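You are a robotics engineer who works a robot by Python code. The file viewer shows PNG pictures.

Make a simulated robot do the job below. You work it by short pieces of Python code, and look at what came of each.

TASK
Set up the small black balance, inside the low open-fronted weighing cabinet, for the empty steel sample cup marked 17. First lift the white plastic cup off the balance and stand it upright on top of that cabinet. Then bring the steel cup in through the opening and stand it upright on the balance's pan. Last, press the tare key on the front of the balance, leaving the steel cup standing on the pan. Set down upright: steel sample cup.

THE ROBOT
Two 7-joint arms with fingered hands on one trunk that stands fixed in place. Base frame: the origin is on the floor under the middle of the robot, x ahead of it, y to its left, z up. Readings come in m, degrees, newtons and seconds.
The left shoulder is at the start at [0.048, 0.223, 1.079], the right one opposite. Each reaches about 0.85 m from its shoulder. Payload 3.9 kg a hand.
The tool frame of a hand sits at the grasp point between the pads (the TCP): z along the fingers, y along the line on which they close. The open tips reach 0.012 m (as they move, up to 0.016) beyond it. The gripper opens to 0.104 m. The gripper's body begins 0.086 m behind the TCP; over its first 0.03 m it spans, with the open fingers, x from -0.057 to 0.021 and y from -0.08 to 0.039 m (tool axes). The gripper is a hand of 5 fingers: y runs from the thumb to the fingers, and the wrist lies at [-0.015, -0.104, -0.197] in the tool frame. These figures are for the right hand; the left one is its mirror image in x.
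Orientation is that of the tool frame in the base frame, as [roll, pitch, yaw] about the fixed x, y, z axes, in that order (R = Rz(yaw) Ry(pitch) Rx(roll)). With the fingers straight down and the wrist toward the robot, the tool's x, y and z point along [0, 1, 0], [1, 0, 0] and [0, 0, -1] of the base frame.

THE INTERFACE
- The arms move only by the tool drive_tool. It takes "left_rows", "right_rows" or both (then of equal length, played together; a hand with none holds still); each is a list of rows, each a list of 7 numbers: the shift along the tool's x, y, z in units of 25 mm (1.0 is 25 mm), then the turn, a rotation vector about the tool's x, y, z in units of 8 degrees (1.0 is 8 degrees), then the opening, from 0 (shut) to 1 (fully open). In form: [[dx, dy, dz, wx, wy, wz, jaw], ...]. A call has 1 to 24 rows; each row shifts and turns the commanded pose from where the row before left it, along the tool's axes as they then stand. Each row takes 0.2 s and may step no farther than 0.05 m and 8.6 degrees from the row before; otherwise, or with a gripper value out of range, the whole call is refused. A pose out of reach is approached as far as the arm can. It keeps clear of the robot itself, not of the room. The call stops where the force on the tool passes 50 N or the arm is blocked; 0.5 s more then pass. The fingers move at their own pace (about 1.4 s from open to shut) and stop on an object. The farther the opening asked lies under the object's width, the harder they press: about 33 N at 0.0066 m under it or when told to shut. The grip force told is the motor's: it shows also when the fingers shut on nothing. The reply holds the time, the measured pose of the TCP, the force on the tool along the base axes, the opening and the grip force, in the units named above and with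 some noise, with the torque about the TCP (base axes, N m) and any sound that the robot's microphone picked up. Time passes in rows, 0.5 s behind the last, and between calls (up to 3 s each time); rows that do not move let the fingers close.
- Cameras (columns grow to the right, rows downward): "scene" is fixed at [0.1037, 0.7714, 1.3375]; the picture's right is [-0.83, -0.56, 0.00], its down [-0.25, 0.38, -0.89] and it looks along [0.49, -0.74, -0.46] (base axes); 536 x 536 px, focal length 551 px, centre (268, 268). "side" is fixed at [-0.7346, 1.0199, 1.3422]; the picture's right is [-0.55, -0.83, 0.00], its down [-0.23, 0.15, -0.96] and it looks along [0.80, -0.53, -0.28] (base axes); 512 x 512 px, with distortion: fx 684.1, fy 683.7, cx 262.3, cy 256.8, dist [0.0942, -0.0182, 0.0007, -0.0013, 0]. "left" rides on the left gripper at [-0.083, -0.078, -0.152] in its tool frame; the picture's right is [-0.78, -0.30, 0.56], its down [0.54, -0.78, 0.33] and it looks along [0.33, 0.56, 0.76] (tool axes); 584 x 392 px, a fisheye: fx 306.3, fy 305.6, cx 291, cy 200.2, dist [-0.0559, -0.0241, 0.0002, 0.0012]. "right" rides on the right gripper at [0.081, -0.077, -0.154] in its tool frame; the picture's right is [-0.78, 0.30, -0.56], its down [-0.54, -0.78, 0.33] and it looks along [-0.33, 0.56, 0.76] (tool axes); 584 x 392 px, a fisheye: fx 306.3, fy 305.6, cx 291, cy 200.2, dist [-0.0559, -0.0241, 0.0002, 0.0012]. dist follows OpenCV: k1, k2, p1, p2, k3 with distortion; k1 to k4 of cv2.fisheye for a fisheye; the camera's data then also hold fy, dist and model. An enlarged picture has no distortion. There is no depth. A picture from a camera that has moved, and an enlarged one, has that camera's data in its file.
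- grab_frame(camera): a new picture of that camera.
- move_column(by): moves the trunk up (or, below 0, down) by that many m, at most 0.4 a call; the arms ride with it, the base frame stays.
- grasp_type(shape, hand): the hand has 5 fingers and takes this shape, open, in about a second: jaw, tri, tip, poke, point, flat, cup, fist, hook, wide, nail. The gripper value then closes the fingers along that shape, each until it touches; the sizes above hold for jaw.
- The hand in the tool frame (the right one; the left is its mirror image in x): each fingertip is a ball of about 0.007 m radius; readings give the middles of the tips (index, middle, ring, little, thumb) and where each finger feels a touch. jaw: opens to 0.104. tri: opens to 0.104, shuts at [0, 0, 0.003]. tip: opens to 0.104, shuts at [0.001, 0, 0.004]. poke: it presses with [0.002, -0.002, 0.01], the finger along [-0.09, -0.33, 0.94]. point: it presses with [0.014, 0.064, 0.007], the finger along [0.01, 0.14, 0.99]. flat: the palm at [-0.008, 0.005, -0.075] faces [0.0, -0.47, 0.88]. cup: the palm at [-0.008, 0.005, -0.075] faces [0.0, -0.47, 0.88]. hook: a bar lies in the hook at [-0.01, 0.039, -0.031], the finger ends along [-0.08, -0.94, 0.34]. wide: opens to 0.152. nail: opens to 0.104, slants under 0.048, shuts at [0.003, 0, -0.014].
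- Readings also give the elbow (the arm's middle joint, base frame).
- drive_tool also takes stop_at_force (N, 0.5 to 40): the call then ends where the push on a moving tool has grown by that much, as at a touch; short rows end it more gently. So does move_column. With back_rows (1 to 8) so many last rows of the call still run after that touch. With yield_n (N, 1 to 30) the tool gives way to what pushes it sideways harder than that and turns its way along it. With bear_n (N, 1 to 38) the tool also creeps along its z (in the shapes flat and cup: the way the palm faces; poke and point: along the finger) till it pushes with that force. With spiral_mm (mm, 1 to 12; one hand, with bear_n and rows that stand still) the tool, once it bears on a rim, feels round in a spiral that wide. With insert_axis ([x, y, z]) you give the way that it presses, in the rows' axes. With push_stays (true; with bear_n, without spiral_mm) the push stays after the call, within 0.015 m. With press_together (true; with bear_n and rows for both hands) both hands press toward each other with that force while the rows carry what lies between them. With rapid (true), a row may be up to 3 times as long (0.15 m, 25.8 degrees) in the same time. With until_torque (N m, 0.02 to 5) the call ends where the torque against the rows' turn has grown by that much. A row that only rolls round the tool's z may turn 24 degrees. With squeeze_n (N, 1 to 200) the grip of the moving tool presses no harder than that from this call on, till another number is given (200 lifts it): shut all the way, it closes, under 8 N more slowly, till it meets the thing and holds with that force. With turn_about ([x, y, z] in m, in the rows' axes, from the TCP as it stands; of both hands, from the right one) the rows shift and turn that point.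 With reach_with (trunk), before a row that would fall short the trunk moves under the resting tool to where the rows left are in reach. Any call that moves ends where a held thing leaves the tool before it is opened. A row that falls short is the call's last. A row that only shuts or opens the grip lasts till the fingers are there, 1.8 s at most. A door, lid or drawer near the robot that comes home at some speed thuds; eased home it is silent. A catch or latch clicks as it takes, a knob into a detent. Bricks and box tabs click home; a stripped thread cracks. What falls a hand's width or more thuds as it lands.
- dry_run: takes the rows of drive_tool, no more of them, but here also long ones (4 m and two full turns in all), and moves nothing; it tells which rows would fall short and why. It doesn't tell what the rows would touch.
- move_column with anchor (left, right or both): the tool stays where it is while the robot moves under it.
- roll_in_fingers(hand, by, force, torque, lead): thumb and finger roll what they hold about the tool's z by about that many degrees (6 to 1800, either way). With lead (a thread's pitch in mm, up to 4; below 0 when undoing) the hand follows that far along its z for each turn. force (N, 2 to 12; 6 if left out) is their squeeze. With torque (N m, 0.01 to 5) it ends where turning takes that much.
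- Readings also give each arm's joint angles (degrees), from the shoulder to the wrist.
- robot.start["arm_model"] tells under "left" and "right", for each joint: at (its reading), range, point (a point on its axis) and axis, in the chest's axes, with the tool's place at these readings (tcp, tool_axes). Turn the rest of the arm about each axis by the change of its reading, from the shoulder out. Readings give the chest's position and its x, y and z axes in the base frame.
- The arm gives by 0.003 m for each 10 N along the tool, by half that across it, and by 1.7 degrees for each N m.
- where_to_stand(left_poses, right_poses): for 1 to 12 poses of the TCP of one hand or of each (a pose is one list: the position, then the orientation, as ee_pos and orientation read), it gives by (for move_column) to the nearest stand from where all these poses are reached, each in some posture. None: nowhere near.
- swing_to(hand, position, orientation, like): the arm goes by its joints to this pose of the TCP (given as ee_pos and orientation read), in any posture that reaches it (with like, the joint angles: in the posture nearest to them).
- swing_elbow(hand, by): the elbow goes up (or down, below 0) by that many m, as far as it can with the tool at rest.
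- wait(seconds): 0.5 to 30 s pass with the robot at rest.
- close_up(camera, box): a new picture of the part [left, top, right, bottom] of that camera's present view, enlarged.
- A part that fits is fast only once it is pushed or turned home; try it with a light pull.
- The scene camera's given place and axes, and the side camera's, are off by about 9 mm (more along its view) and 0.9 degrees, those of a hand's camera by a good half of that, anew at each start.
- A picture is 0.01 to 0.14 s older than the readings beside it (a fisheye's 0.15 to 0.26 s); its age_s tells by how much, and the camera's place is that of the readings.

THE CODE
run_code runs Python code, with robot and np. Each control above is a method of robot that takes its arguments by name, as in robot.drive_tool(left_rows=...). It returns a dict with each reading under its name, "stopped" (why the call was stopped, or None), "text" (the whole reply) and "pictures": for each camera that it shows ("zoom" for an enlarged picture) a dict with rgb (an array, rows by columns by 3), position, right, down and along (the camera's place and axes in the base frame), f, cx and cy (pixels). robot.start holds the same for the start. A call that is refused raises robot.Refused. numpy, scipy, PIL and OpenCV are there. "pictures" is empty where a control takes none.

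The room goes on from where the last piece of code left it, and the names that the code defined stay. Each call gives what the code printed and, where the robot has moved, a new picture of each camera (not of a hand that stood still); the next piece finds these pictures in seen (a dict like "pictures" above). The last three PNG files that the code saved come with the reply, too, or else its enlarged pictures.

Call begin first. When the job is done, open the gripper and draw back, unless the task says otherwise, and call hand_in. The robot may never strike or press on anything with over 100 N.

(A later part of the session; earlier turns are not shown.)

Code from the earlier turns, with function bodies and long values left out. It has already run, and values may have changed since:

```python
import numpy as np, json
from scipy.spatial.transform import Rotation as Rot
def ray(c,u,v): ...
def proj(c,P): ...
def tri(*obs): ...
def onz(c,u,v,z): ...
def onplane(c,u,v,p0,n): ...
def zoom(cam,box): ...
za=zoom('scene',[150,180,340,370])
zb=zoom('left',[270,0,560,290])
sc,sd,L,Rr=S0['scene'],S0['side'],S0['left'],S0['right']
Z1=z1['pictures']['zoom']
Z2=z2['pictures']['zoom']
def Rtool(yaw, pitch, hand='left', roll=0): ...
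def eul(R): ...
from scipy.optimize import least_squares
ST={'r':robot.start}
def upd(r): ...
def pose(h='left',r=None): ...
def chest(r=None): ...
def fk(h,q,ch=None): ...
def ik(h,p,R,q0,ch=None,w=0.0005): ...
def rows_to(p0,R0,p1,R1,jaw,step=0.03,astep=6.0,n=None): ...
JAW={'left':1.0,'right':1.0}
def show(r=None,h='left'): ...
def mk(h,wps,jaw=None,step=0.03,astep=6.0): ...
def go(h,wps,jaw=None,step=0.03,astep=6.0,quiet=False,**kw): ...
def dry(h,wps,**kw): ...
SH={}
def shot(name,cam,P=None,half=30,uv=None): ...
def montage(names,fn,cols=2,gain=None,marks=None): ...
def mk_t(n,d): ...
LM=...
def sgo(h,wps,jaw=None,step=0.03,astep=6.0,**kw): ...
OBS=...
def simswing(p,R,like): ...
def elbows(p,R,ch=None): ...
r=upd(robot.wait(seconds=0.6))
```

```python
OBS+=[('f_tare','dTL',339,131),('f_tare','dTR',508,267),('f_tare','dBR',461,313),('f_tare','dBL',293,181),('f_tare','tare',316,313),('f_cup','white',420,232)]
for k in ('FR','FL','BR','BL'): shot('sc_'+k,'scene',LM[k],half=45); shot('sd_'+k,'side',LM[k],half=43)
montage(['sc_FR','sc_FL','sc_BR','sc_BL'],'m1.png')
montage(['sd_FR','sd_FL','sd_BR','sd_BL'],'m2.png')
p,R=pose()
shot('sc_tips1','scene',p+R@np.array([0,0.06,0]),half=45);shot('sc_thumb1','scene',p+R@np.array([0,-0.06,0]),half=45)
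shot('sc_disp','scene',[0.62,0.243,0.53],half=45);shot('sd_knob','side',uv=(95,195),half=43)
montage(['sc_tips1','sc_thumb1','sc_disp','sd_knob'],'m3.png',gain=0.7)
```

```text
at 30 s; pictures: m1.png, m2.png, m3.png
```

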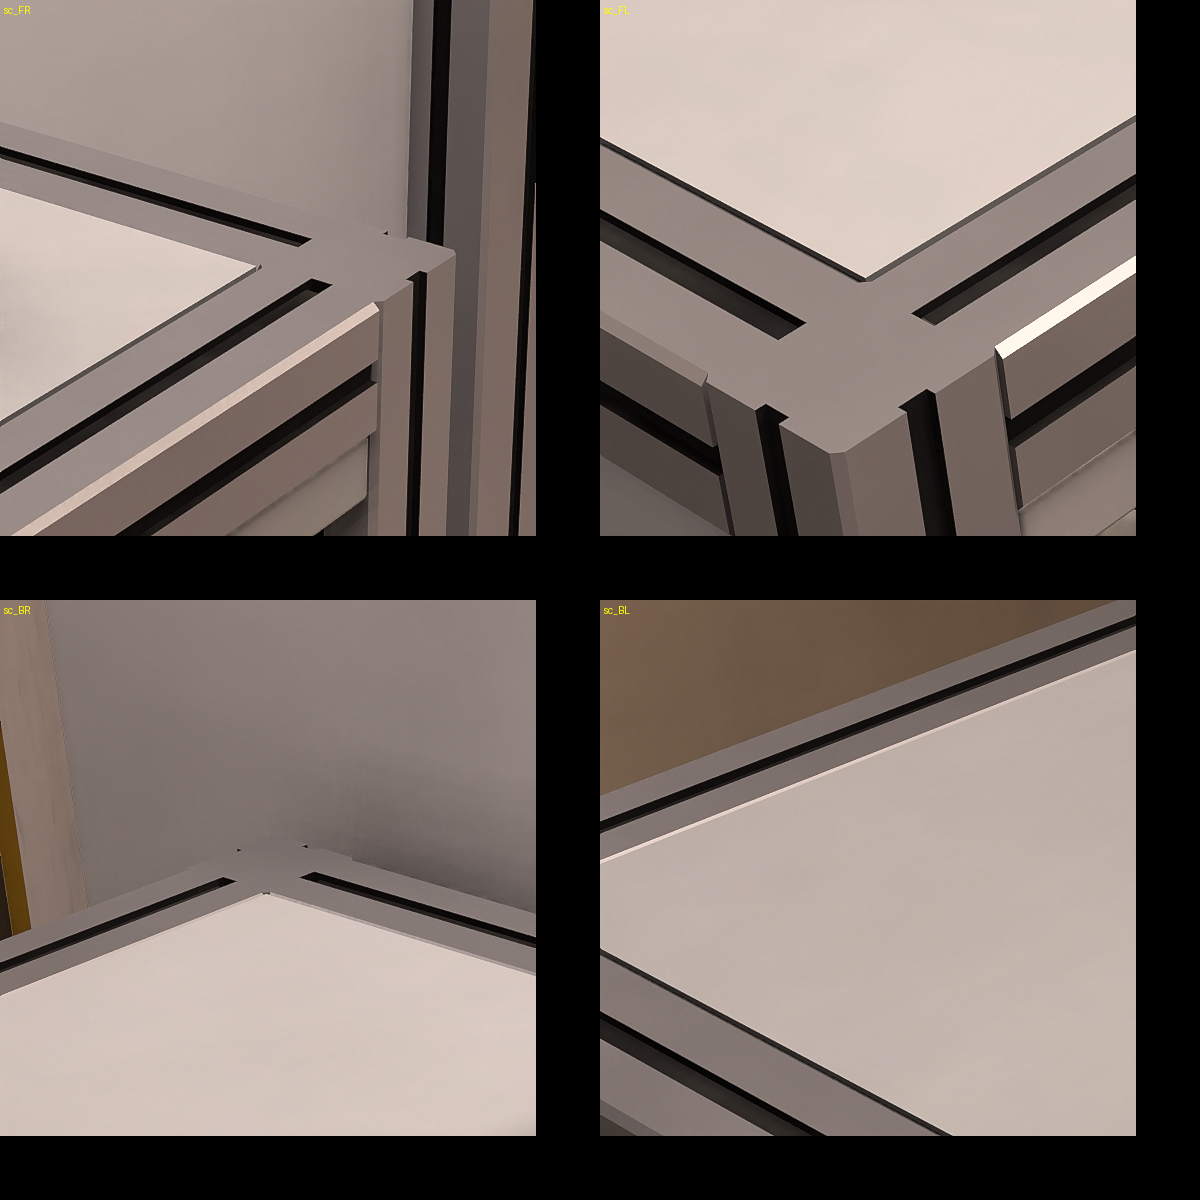

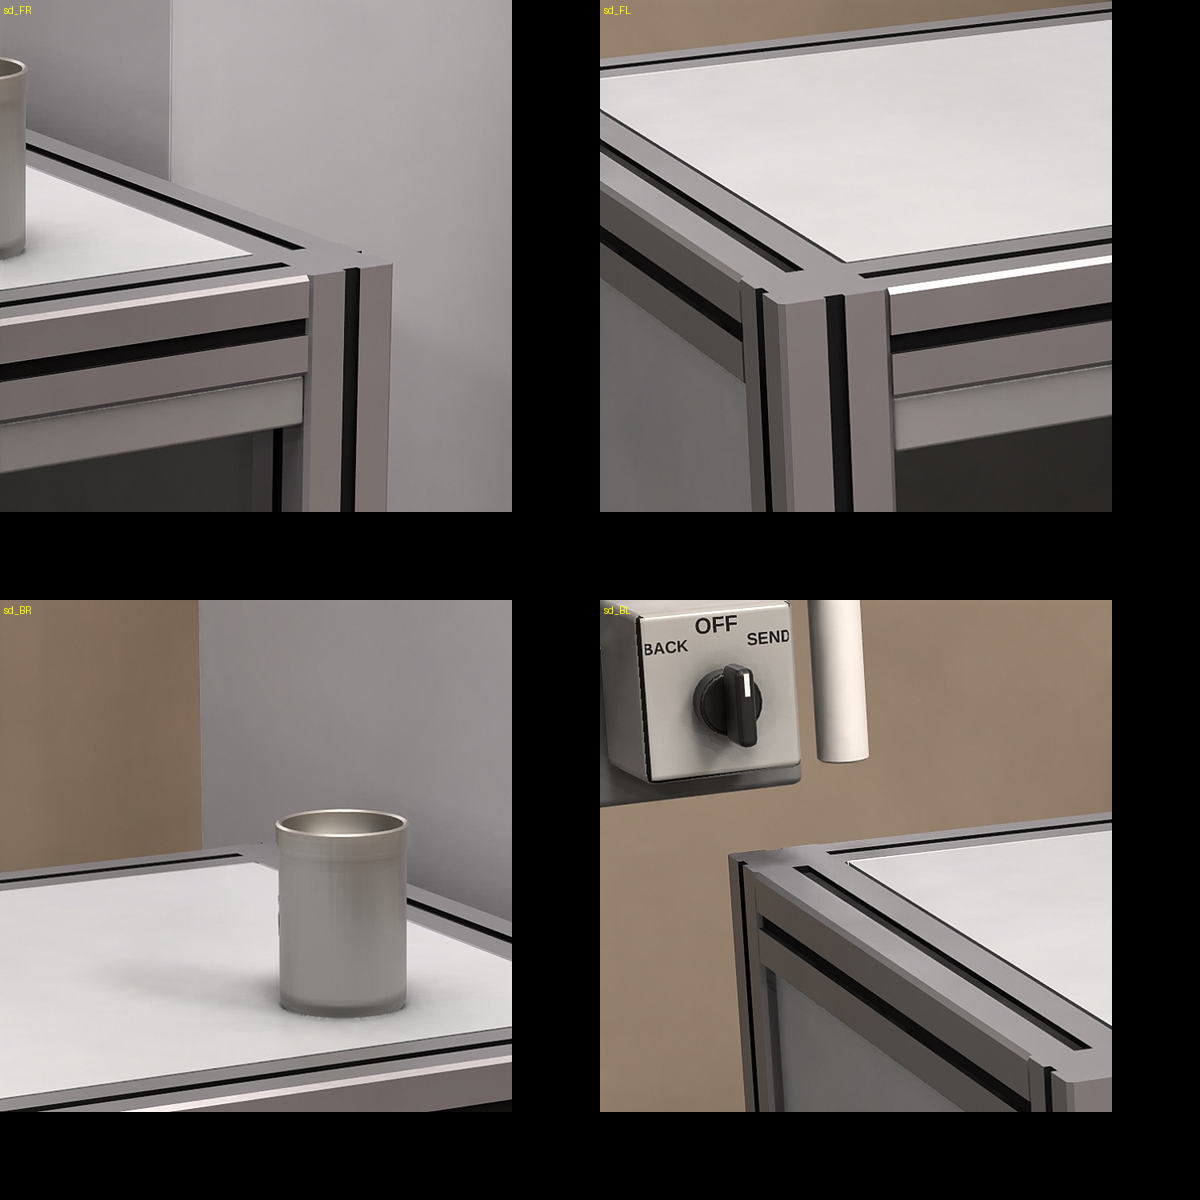

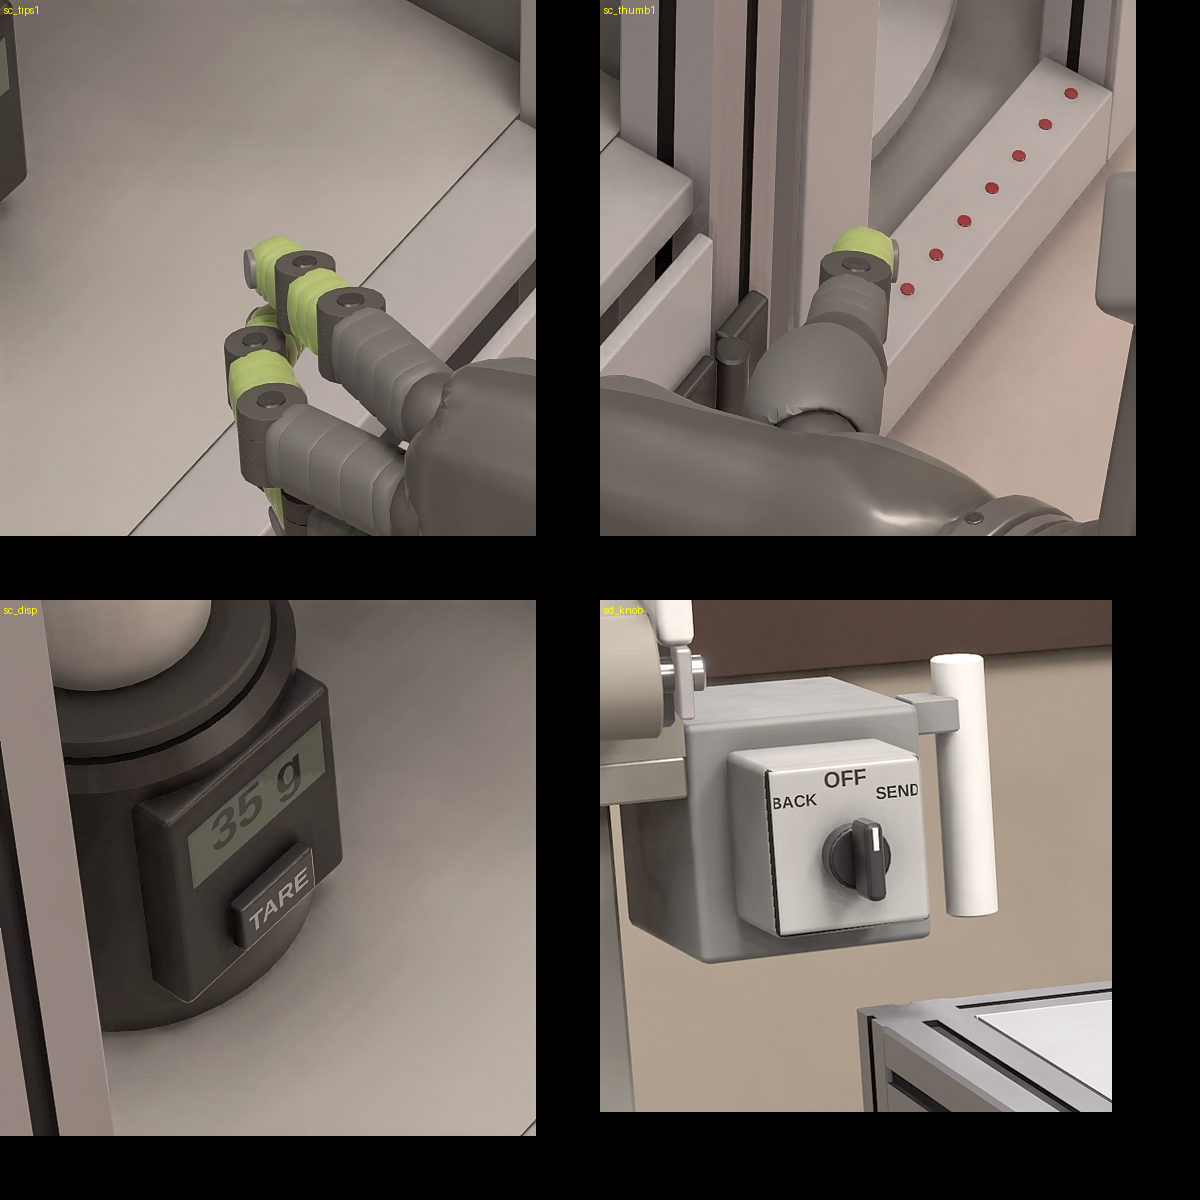

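```python
def reg(n,z,cam):
    z=dict(z);z['cam']=cam;SH[n]=z
reg('Z1',Z1,'side');reg('Z2',Z2,'scene');reg('za',za,'scene');reg('zb',zb,'left');reg('L0',L,'left');reg('sc0',sc,'scene')
OBS+=[('sc_FR','FR',259,267),('sc_FL','FL',266,280),('sc_BR','BR',266,293),('sd_FR','FR',254,254),('sd_FL','FL',247,263),('sd_BR','BR',258,261),('sd_BL','BL',247,262),('sd_BR','steel',343,223),('sd_knob','knob',276,239),
('sc_disp','dTL',188,236),('sc_disp','dTR',321,120),('sc_disp','dBR',325,172),('sc_disp','dBL',193,289),('sc_disp','tare',279,299),
('Z1','dTL',217,325),('Z1','dTR',307,304),('Z1','dBR',307,338),('Z1','dBL',217,360),('Z1','tare',267,395),('Z1','white',213,121),('za','steel',195,111),
('zb','FR',338,396),('zb','FL',148,491),('zb','BL',113,398),('zb','BR',228,308),('zb','steel',249,379)]
tips0=np.array(robot.start['left_fingertips'])
def tipw(n,i):
    p,R=SH[n]['tool'];return p+R@tips0[i]
KN=[('b_fing',tipw('b_fing',0),410,283,0.0015),('b_fing',tipw('b_fing',1),312,357,0.0015),('b_fing',tipw('b_fing',2),197,410,0.0015),('b_thumb',tipw('b_thumb',4),283,305,0.002),
    ('sc_tips1',tipw('sc_tips1',0),277,263,0.0015),('sc_thumb1',tipw('sc_thumb1',4),265,254,0.0015)]
p,R=pose('left',robot.start)
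KN+=[('sc0',p+R@tips0[4],283,147,0.002)]
CAL={c:np.zeros(6) for c in ('left','scene','side')}
def corr(c,x):
    A=np.stack([c['right'],c['down'],c['along']],1)
    A2=A@Rot.from_rotvec(x[3:]).as_matrix()
    d=dict(c);d['position']=np.array(c['position'])+A@x[:3];d['right'],d['down'],d['along']=A2.T;return d
def C(n): return corr(SH[n],CAL[SH[n]['cam']])
print(SH['zb']['along'],L['along'])
def BA(verbose=True):
    names=sorted({o[1] for o in OBS});names=[n for n in names if sum(o[1]==n for o in OBS)>1]
    obs=[o for o in OBS if o[1] in names]
    P0=np.array([tri(*[(C(o[0]),o[2],o[3]) for o in obs if o[1]==n])[0] for n in names])
    cams=['left','scene','side']
    def res(x,split=False):
        cal={c:x[6*i:6*i+6] for i,c in enumerate(cams)};P=x[18:].reshape(-1,3);out=[]
        for s,n,u,v in obs:
            c=corr(SH[s],cal[SH[s]['cam']]);X=P[names.index(n)];dist=np.linalg.norm(X-c['position'])
            sg=(0.0008+0.002*dist if SH[s]['cam']=='left' else 0.0006)*(2 if s in('zb',) else 1)*(1.5 if n in('white','steel') else 1)
            out.append((proj(c,X)[0]-[u,v])/c['f']*dist/sg)
        for s,X,u,v,sg in KN:
            c=corr(SH[s],cal[SH[s]['cam']]);dist=np.linalg.norm(X-c['position'])
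            out.append((proj(c,X)[0]-[u,v])/c['f']*dist/sg)
        if split: return out
        pri=[cal['left'][:3]/0.004,cal['left'][3:]/0.008]+[np.r_[cal[c][:3]/0.008,cal[c][3:]/0.012] for c in cams[1:]]
        zs=[P[names.index(k)][2] for k in ('FR','FL','BR','BL')];pri.append((zs-np.mean(zs))/0.0003)
        return np.concatenate(out+pri)
    s=least_squares(res,np.r_[np.concatenate([CAL[c] for c in cams]),P0.ravel()],loss='soft_l1',x_scale=0.01)
    for i,c in enumerate(cams): CAL[c]=s.x[6*i:6*i+6];print(c,CAL[c][:3]*1000,np.degrees(CAL[c][3:]))
    for n,X in zip(names,s.x[18:].reshape(-1,3)): LM[n]=X;print(n,X)
    rs=res(s.x,True)
    print('rms',np.sqrt(np.mean(np.square(rs))),[(o[0],o[1] if isinstance(o[1],str) else 'tip',e.round(1).tolist()) for o,e in zip(obs+KN,rs) if np.abs(e).max()>1.3])
BA()
```

```text
[ 0.5557  0.3339 -0.7614] [ 0.5557  0.3339 -0.7614]
left [-7.028  -1.2089  5.5514] [-0.0678 -0.3047 -0.0011]
scene [-0.5008 -3.3346 -9.0842] [0.0644 0.5402 1.3254]
side [-3.6671 -7.4655  4.7385] [-0.0114  0.2712  0.2791]
BL [0.8571 0.3984 0.961 ]
BR [0.8281 0.0593 0.9611]
FL [0.5372 0.4219 0.961 ]
FR [0.5086 0.0845 0.961 ]
dBL [0.6269 0.2703 0.5501]
dBR [0.6222 0.2121 0.5495]
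dTL [0.6263 0.2701 0.5726]
dTR [0.622  0.2118 0.5716]
knob [0.8201 0.4499 1.0471]
steel [0.5809 0.1725 1.033 ]
tare [0.6199 0.2412 0.522 ]
white [0.6897 0.2341 0.6694]
rms 1.7600619257519035 [('b_FR', 'FR', [-4.0, -5.7]), ('b_BR', 'BR', [-5.3, -5.7]), ('b_BL', 'BL', [-7.9, -4.0]), ('b_steel', 'steel', [-2.6, -3.5]), ('b_BL', 'knob', [-9.9, -4.8]), ('zb', 'BR', [2.3, 0.4]), ('b_thumb', 'tip', [-0.2, -1.5]), ('sc_tips1', 'tip', [0.4, 1.5])]
at 30 s; pictures: none, as the robot has not moved
```

```python
OBS=[o for o in OBS if not o[0].startswith('b_')]
BA()
r=sgo('left',[([0.52,0.285,0.66],Rtool(-45,22))],step=0.02)
r=upd(robot.wait(seconds=0.8));show(r)
shot('g_cup','left',[0.69,0.235,0.635],half=65)
shot('g_tare','left',[0.62,0.243,0.54],half=50)
montage(['g_cup','g_tare'],'m1.png',gain=0.7)
```

```text
left [-6.9427 -1.1065  6.5291] [-0.0558 -0.3104 -0.1647]
scene [ 1.0734 -1.9089 -8.6124] [0.1457 0.3049 1.1256]
side [-0.0413 -5.5861  5.1015] [0.0335 0.0962 0.1486]
BL [0.8588 0.3999 0.9596]
BR [0.8324 0.0596 0.9597]
FL [0.5381 0.4223 0.9596]
FR [0.5118 0.0837 0.9597]
dBL [0.6286 0.2702 0.5485]
dBR [0.6242 0.2119 0.5479]
dTL [0.628  0.2701 0.571 ]
dTR [0.6241 0.2116 0.57  ]
knob [0.8216 0.4515 1.0457]
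steel [0.5835 0.1727 1.0319]
tare [0.6218 0.241  0.5204]
white [0.6921 0.2342 0.6679]
rms 0.41564119678510186 [('zb', 'BR', [1.9, 0.4]), ('sc_tips1', 'tip', [0.8, 1.4])]
t 33.1 stop None pos [0.5186, 0.2849, 0.6612] ori [-179.8, 68.0, 135.2] F [0.1, 0.0, 0.3] T [0.0, 0.02, 0.03] w 0.1036 g 0.1 
  q [-2.4, 17.4, 4.6, 93.7, 53.4, -15.4, 39.1] elb [0.0102, 0.3226, 0.7656] chest [0.0087, 0.0, 1.0834]
  extra [("left joints allow a turn about the tool's z of", [310.0, -170.0])]
t 33.9 stop None pos [0.5187, 0.2849, 0.6612] ori [-179.8, 68.0, 135.2] F [0.8, -1.2, -0.3] T [0.02, 0.01, -0.01] w 0.1036 g 0.1 
  q [-2.4, 17.4, 4.6, 93.7, 53.4, -15.4, 39.1] elb [0.0102, 0.3226, 0.7656] chest [0.0087, 0.0, 1.0834]
  extra [('left_mean force', [-0.15, 0.23, 0.34]), ('right_mean force', [0.32, -0.13, -0.08])]
at 34 s; pictures: scene, left, side, m1.png
```

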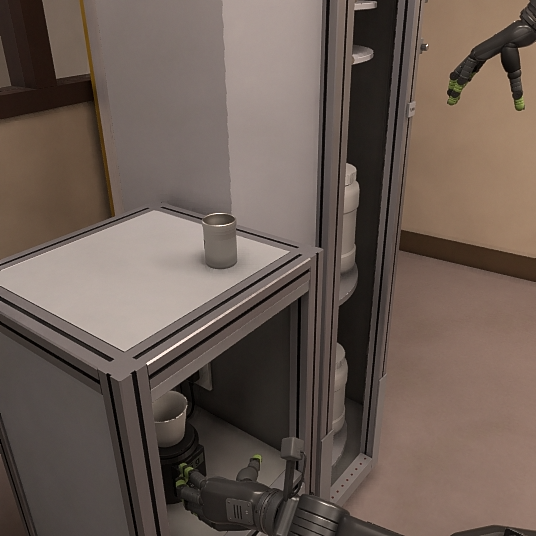

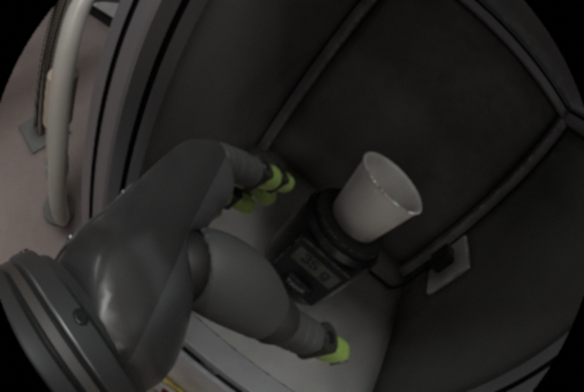

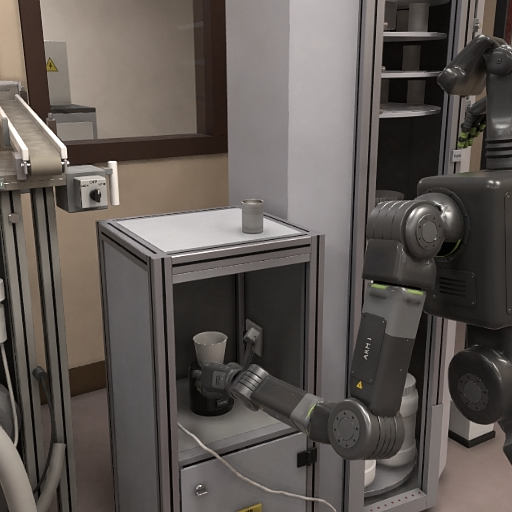

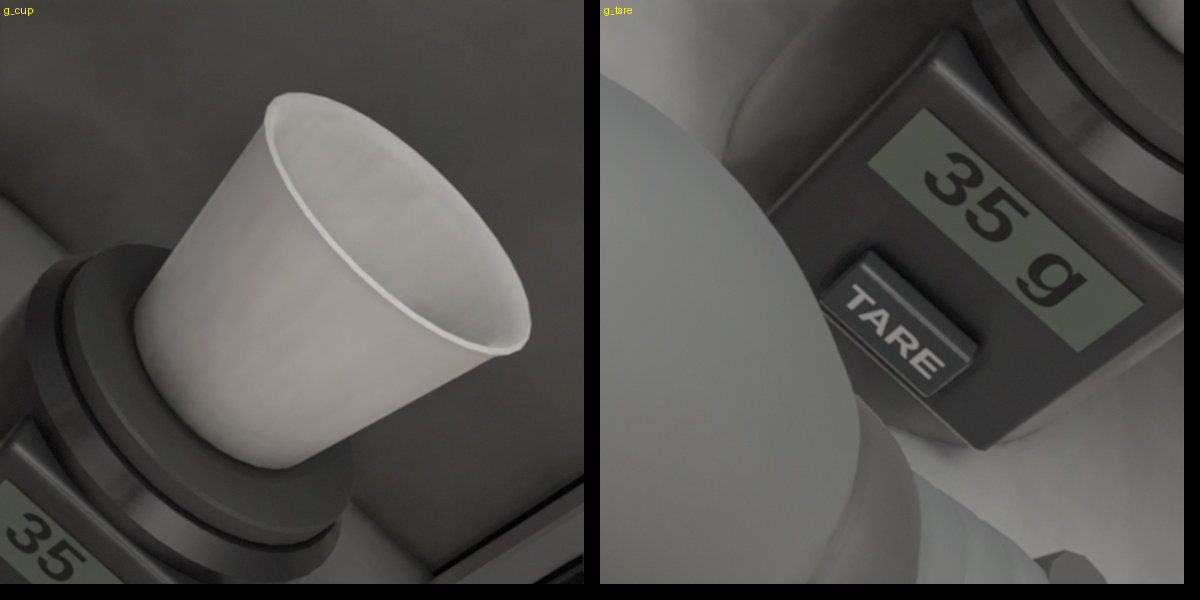

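```python
OBS+=[('g_tare','dTL',324,108),('g_tare','dTR',545,303),('g_tare','dBR',479,352),('g_tare','dBL',267,163),('g_tare','tare',296,331)]
BA()
def circ(x,n=180):
    t=np.linspace(0,2*np.pi,n);return np.stack([x[0]+x[3]*np.cos(t),x[1]+x[3]*np.sin(t),x[2]+0*t],1)
def fitc(pts,x0,fix={}):
    def res(x):
        out=[]
        for s,uvs in pts.items():
            c=C(s);Q=proj(c,circ(x,1440));d=np.linalg.norm(x[:3]-c['position'])
            for uv in uvs:
                i=np.argmin(np.linalg.norm(Q[:-1]-uv,axis=1));t=Q[i+1]-Q[i];t/=np.linalg.norm(t)
                e=np.array(uv)-Q[i];out.append((e[0]*t[1]-e[1]*t[0])/c['f']*d*1000)
        for k,v in fix.items(): out.append((x[k]-v)*10000)
        return np.array(out)
    s=least_squares(res,x0,x_scale=0.001,diff_step=1e-4);print(s.x,'rms mm',np.sqrt(np.mean(s.fun**2)).round(2));return s.x
WR=fitc({'g_cup':[(264,120),(290,92),(400,147),(531,325),(500,355),(380,298),(300,212)],'f_cup':[(296,150),(325,119),(440,180),(544,322),(520,346),(400,290)],'Z1':[(140,123),(286,119),(213,93),(213,150)],'Z2':[(258,130),(150,202),(200,79)]},[0.69,0.234,0.668,0.04])
PAN=fitc({'g_cup':[(72,295),(130,244),(353,480),(290,534),(150,460)],'f_cup':[(116,320),(170,277),(388,490),(325,535)],'Z1':[(132,238),(299,232),(215,268)],'Z2':[(285,250),(170,328)]},[0.68,0.236,0.6,0.046])
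WB=fitc({'g_cup':[(135,325),(275,468),(180,415)],'f_cup':[(178,345),(318,477),(230,430)],'Z1':[(215,250),(170,237),(262,233)],'Z2':[(175,295),(235,268)]},[0.69,0.234,0.6,0.03],{0:WR[0],1:WR[1]})
SR=fitc({'d_steel':[(220,265),(456,335),(380,402),(270,355),(400,235)],'e_steel':[(247,250),(272,223),(398,345),(370,373)],'sd_BR':[(275,224),(410,222),(343,209),(343,238)],'za':[(146,112),(243,110),(195,92),(195,131)]},[0.583,0.173,1.03,0.026])
SB=fitc({'d_steel':[(91,470),(130,545)],'e_steel':[(93,408),(195,510),(130,478)],'sd_BR':[(343,417),(281,405),(405,405)],'za':[(203,251)]},[0.583,0.173,0.96,0.024],{0:SR[0],1:SR[1]})
def mkc(cs):
    def f(n,d):
        for x in cs: d.line([tuple(q) for q in proj(C(n),circ(x))],fill=(255,0,0))
    return f
montage(['g_cup','Z1','Z2','e_steel'],'m1.png',gain=0.7,marks=mkc([WR,PAN,WB,SR,SB]))
```

```text
left [-7.1891 -1.4578  6.8889] [-0.1101 -0.2614 -0.1665]
scene [ 0.5587 -1.9736 -8.2246] [0.1426 0.3485 1.1039]
side [-0.5398 -5.7636  5.3885] [0.0246 0.1245 0.1265]
BL [0.8587 0.3995 0.9594]
BR [0.8323 0.0592 0.9595]
FL [0.5383 0.422  0.9594]
FR [0.512  0.0833 0.9595]
dBL [0.6283 0.2698 0.5484]
dBR [0.6241 0.2114 0.5477]
dTL [0.6278 0.2696 0.5709]
dTR [0.6239 0.2112 0.5699]
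knob [0.8218 0.4511 1.0454]
steel [0.5835 0.1726 1.0318]
tare [0.6216 0.2405 0.5202]
white [0.6907 0.2343 0.6682]
rms 0.4122019717552727 [('zb', 'BR', [2.1, 0.3]), ('sc_tips1', 'tip', [0.6, 1.5])]
[0.6871 0.2357 0.6703 0.0433] rms mm 0.51
[0.6865 0.2361 0.5987 0.0504] rms mm 0.49
[0.6871 0.2357 0.6022 0.0321] rms mm 0.69
[0.5835 0.1728 1.0317 0.026 ] rms mm 0.41
[0.5835 0.1728 0.9605 0.0249] rms mm 0.37
at 34 s; pictures: m1.png
```

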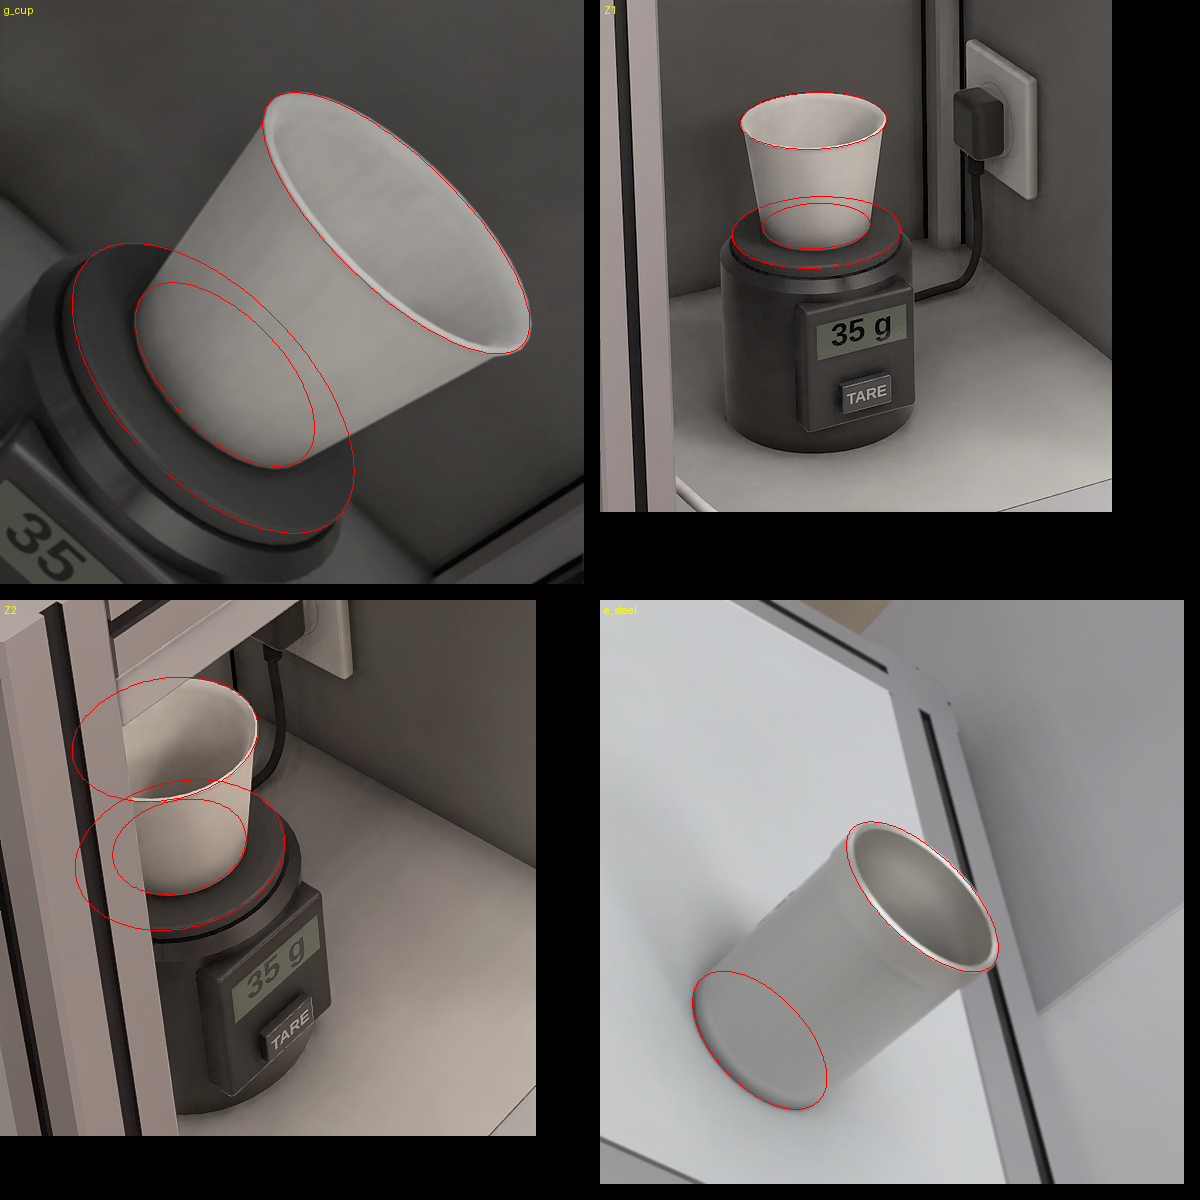

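```python
r=upd(robot.grasp_type(shape='tri',hand='left'));print(r['left_fingertips'],r['left_width'])
RG=Rtool(-30,25);fw=np.array([np.cos(np.radians(-30)),np.sin(np.radians(-30)),0])
GW=np.array([0.687,0.2357,0.650])+0.002*fw
r=sgo('left',[(GW-0.09*fw,RG)],step=0.015,astep=3)
r=upd(robot.wait(seconds=0.6));show(r)
print(r['left_fingertips'])
```

```text
[[-0.0078, 0.0579, 0.0024], [0.0083, 0.0588, 0.0043], [0.025, -0.0065, -0.053], [0.036, -0.0094, -0.0544], [-0.0006, -0.0593, 0.002]] 0.1019
t 36.9 stop None pos [0.6111, 0.2814, 0.6491] ori [-179.6, 64.7, 150.3] F [0.6, -0.1, -0.8] T [-0.02, -0.01, 0.0] w 0.1019 g 0.0 
  q [15.2, -5.1, 17.8, 80.9, 14.8, -18.1, 50.9] elb [0.1106, 0.1979, 0.7534] chest [0.0085, -0.0003, 1.0824]
  extra [("left joints allow a turn about the tool's z of", [130.0, 0.0])]
t 37.5 stop None pos [0.6112, 0.2813, 0.6493] ori [-179.6, 64.7, 150.3] F [0.1, 0.2, -0.6] T [-0.01, 0.02, -0.01] w 0.1019 g 0.0 
  q [15.2, -5.2, 17.9, 81.0, 14.9, -18.1, 50.9] elb [0.1106, 0.1979, 0.7534] chest [0.0086, -0.0004, 1.0824]
  extra [('left_mean force', [-0.41, 0.08, -0.17]), ('right_mean force', [0.0, -0.18, 0.26])]
[[-0.0078, 0.0579, 0.0024], [0.0083, 0.0588, 0.0043], [0.0249, -0.0073, -0.0553], [0.037, -0.0101, -0.0613], [0.0001, -0.0606, 0.0022]]
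at 37 s; pictures: scene, left, side
```

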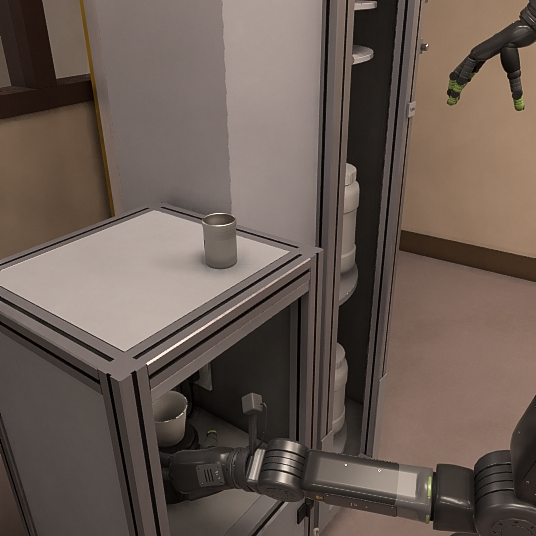

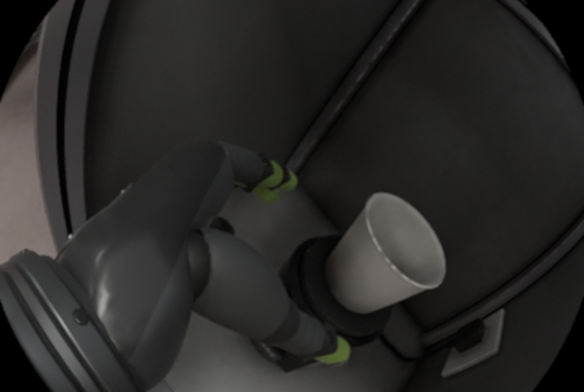

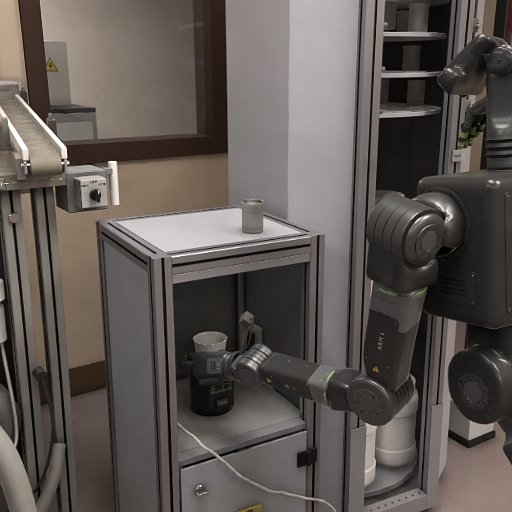

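```python
RG=Rtool(-30,20)
GW=np.array([0.687,0.2357,0.652])+0.003*fw
r=sgo('left',[(GW-0.11*fw,RG)],step=0.015,astep=3,quiet=True)
r=upd(robot.grasp_type(shape='jaw',hand='left'))
r=sgo('left',[(GW-0.05*fw,RG)],step=0.01,astep=3,quiet=True)
r=upd(robot.wait(seconds=0.8));show(r);print(r['left_fingertips'])
shot('h_cup','left',[0.687,0.2357,0.64],half=110)
montage(['h_cup'],'m1.png',cols=1,gain=0.7,marks=mkc([WR,PAN,WB]))
p,R=pose()
print([( (p+R@t-[0.687,0.2357,0.6])@np.stack([fw,[-fw[1],fw[0],0],[0,0,1]],1)).round(4).tolist() for t in np.array(r['left_fingertips'])])
```

```text
t 41.7 stop None pos [0.6457, 0.2569, 0.6513] ori [-179.5, 69.9, 150.3] F [-0.4, -0.8, 0.1] T [0.02, 0.04, -0.02] w 0.1039 g 0.1 
  q [19.8, -3.2, 12.6, 71.5, 8.9, -9.3, 62.6] elb [0.1358, 0.2082, 0.761] chest [0.0087, -0.0004, 1.0826]
  extra [('left_mean force', [-0.01, -0.09, -0.18]), ('right_mean force', [0.07, 0.17, -0.27])]
[[-0.0059, 0.0577, 0.0029], [0.0104, 0.0589, 0.0044], [0.0286, 0.0591, 0.0005], [0.0427, 0.0568, -0.0187], [0.0001, -0.0606, 0.0022]]
[[-0.0414, 0.0554, 0.0557], [-0.0456, 0.0566, 0.0398], [-0.0556, 0.0568, 0.0241], [-0.0784, 0.0545, 0.0175], [-0.0445, -0.0629, 0.0506]]
at 42 s; pictures: scene, left, side, m1.png
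```

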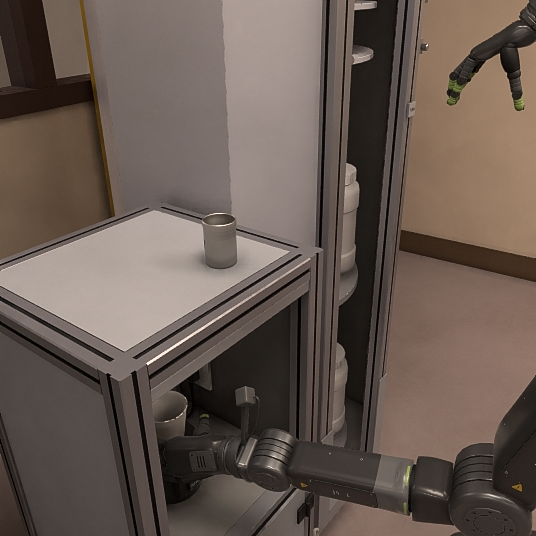

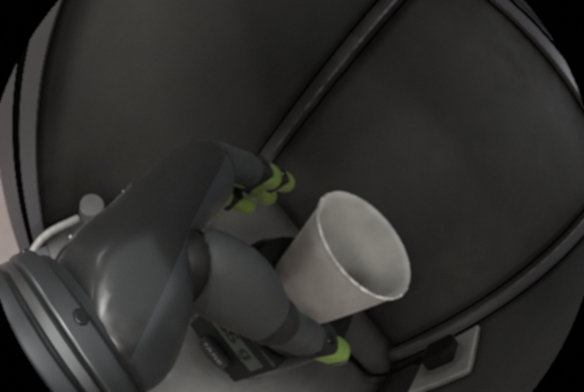

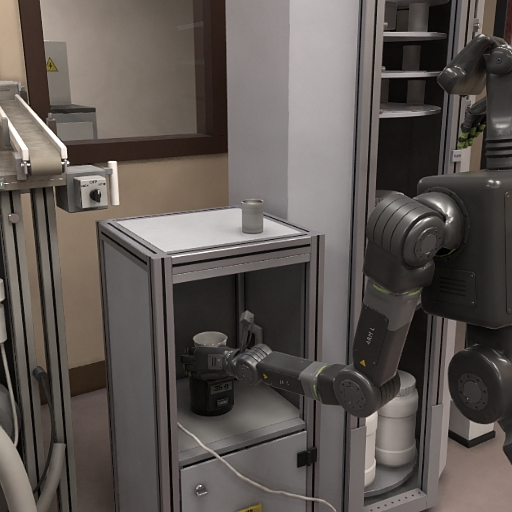

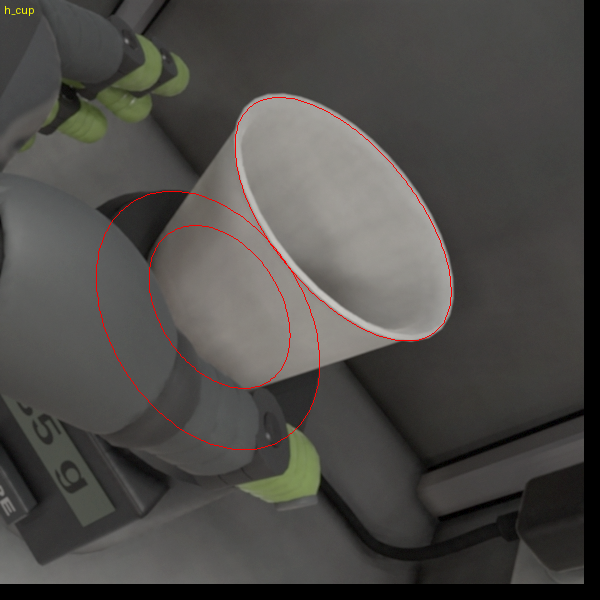

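```python
r=sgo('left',[(GW+[0,0.001,0],RG)],step=0.006,astep=3,stop_at_force=3)
r=upd(robot.wait(seconds=0.6));show(r);print(r['left_fingertips'])
shot('h_cup','left',[0.687,0.2357,0.64],half=130)
montage(['h_cup'],'m1.png',cols=1,gain=0.7,marks=mkc([WR,PAN,WB]))
def rel(c,f=fw):
    p,R=pose();print([((p+R@t-c)@np.stack([f,[-f[1],f[0],0],[0,0,1]],1)).round(4).tolist() for t in np.array(ST['r']['left_fingertips'])])
rel([0.687,0.2357,0.6])
```

```text
t 44.5 stop None pos [0.6923, 0.2384, 0.6526] ori [-179.4, 69.8, 151.0] F [-0.4, -0.2, -0.5] T [-0.01, 0.01, -0.03] w 0.1039 g 0.0 
  q [28.6, -4.5, 12.5, 59.9, -13.4, -5.8, 82.6] elb [0.1841, 0.1997, 0.7825] chest [0.0085, -0.0019, 1.0832]
  extra [("left joints allow a turn about the tool's z of", [60.0, -140.0])]
t 45.1 stop None pos [0.6923, 0.2385, 0.6526] ori [-179.4, 69.8, 151.0] F [1.0, 0.2, -0.3] T [0.0, -0.02, 0.02] w 0.1039 g 0.1 
  q [28.6, -4.5, 12.5, 59.9, -13.4, -5.8, 82.6] elb [0.1841, 0.1997, 0.7825] chest [0.0085, -0.0019, 1.0832]
  extra [('left_mean force', [-0.24, 0.29, -0.54]), ('right_mean force', [0.15, -0.09, -0.03])]
[[-0.0059, 0.0577, 0.0029], [0.0104, 0.0589, 0.0044], [0.0286, 0.0591, 0.0005], [0.0427, 0.0568, -0.0187], [0.0001, -0.0606, 0.0022]]
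[[0.0075, 0.0628, 0.0569], [0.0033, 0.0639, 0.0411], [-0.0067, 0.064, 0.0254], [-0.0295, 0.0615, 0.0188], [0.0057, -0.0555, 0.052]]
at 45 s; pictures: scene, left, side, m1.png
```

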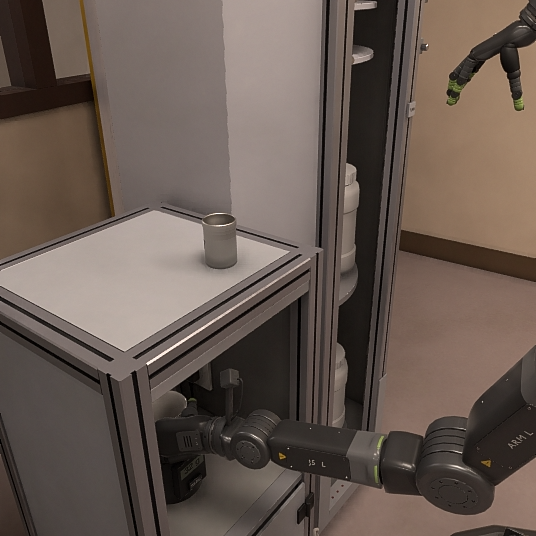

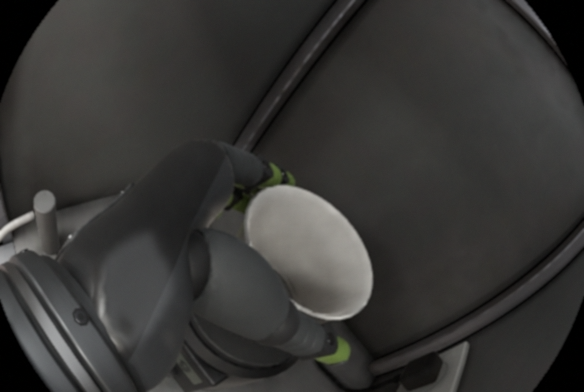

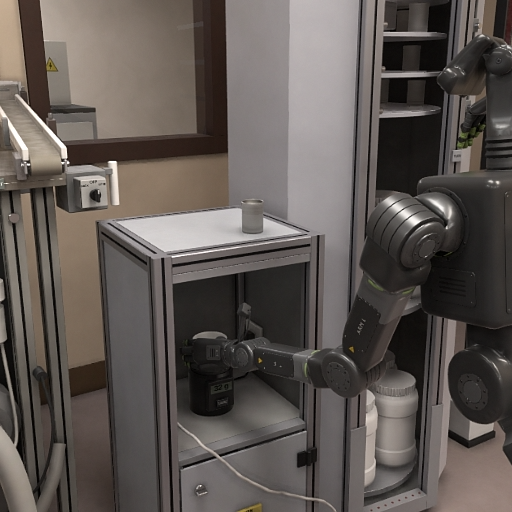

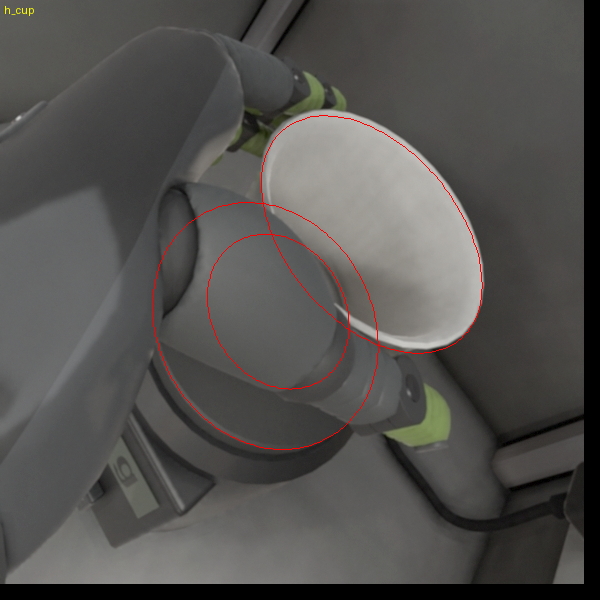

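```python
r=go('left',[(np.array([0.6875,0.236,0.652]),RG)],step=0.002,astep=3,quiet=True)
r=upd(robot.wait(seconds=0.6));show(r);rel([0.687,0.2357,0.6])
shot('h_cup0','left',[0.687,0.2357,0.64],half=130)
montage(['h_cup0'],'m1.png',cols=1,gain=0.7,marks=mkc([WR,PAN,WB]))
```

```text
t 46.7 stop None pos [0.6862, 0.2351, 0.6523] ori [179.7, 70.6, 149.6] F [-0.6, -0.2, 0.2] T [-0.05, -0.02, 0.02] w 0.1039 g 0.0 
  q [27.3, -4.2, 11.5, 61.2, -12.6, -5.3, 82.8] elb [0.1777, 0.2023, 0.7784] chest [0.0085, -0.0019, 1.0832]
  extra [('left_mean force', [-0.12, -0.26, 0.31]), ('right_mean force', [-0.14, -0.21, -0.24])]
[[0.0044, 0.0568, 0.057], [0.0004, 0.058, 0.0411], [-0.0093, 0.0582, 0.0253], [-0.0321, 0.056, 0.0183], [0.0015, -0.0615, 0.0514]]
at 47 s; pictures: scene, left, side, m1.png
```

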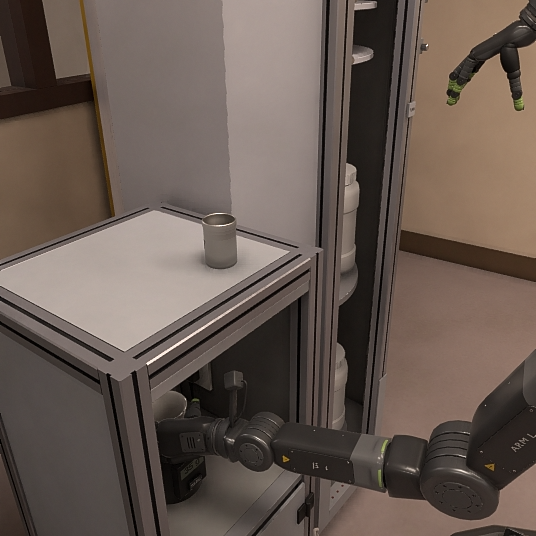

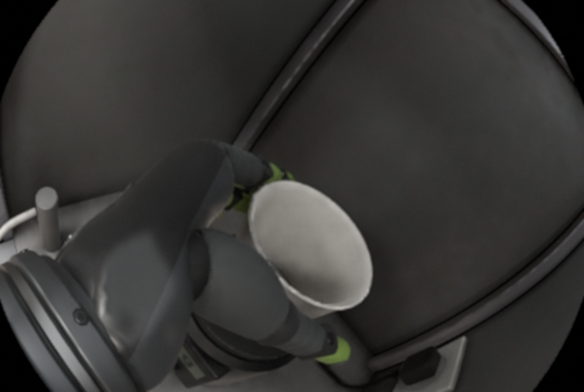

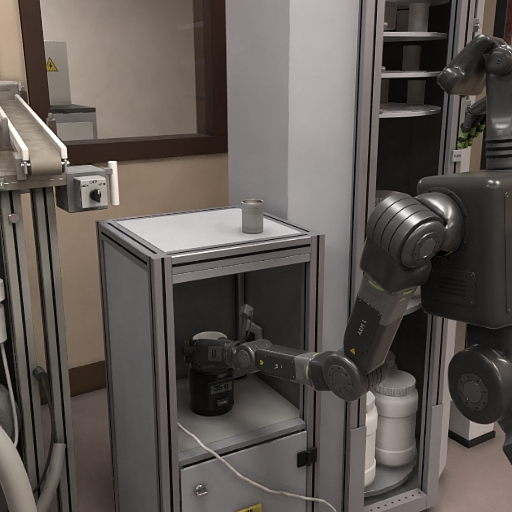

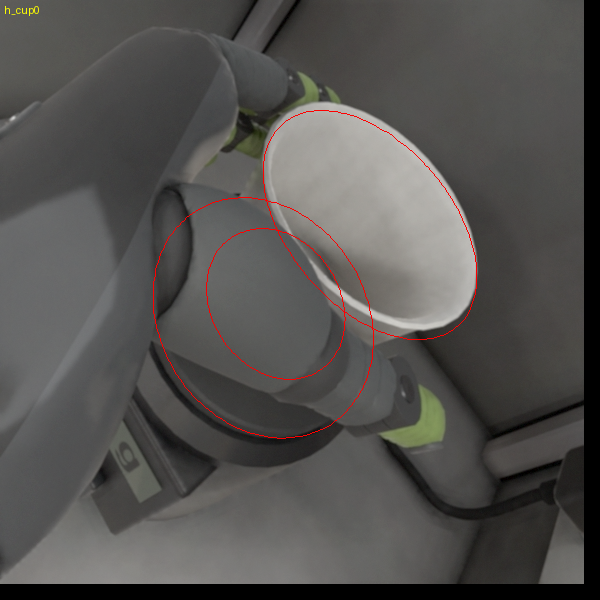

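```python
W2=fitc({'h_cup0':[(263,165),(320,101),(410,141),(477,268),(455,320),(420,331),(350,311),(285,237)]},WR,{2:WR[2],3:WR[3]})
def hold(n,jaw,**kw):
    JAW['left']=jaw
    r=upd(robot.drive_tool(left_rows=[[0,0,0,0,0,0,jaw]]*n,**kw));return r
r=hold(4,0.88,squeeze_n=6);show(r)
r=hold(8,0.0,squeeze_n=6);show(r);print(r['left_fingertips'])
shot('h_cup1','left',[0.687,0.2357,0.64],half=130)
montage(['h_cup1'],'m1.png',cols=1,gain=0.7,marks=mkc([W2,PAN]))
```

```text
[0.6888 0.2375 0.6703 0.0433] rms mm 0.8
t 48.2 stop None pos [0.6862, 0.2353, 0.6523] ori [179.7, 70.6, 149.6] F [0.0, 0.0, -0.4] T [0.02, -0.01, 0.04] w 0.0876 g 0.0 
  q [27.3, -4.2, 11.5, 61.2, -12.6, -5.3, 82.8] elb [0.1777, 0.2023, 0.7784] chest [0.0085, -0.0019, 1.0832]
  extra [('left_mean force', [0.05, -0.05, 0.09]), ('right_mean force', [0.07, -0.2, 0.35]), ("left joints allow a turn about the tool's z of", [60.0, -140.0])]
t 50.4 stop None pos [0.6862, 0.2352, 0.6522] ori [179.7, 70.6, 149.6] F [0.5, -0.5, 0.3] T [0.02, 0.01, -0.03] w 0.0751 g 5.7 
  q [27.3, -4.2, 11.5, 61.2, -12.6, -5.3, 82.8] elb [0.1777, 0.2023, 0.7784] chest [0.0085, -0.0019, 1.0832]
  extra [('left_mean force', [0.12, -0.03, 0.12]), ('left_touch', [[-0.0067, 0.0384, 0.002], [0.0103, 0.0358, 0.0028], [0.0264, 0.0341, 0.002], None, [-0.0005, -0.04, 0.0032]]), ('right_mean force', [0.12, -0.05, 0.05]), ("left joints allow a turn about the tool's z of", [60.0, -140.0])]
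[[-0.0061, 0.0426, 0.0038], [0.0111, 0.0421, 0.0047], [0.0279, 0.0394, 0.0002], [0.0419, 0.0399, -0.0117], [0.0, -0.0458, 0.0025]]
at 50 s; pictures: scene, left, side, m1.png
```

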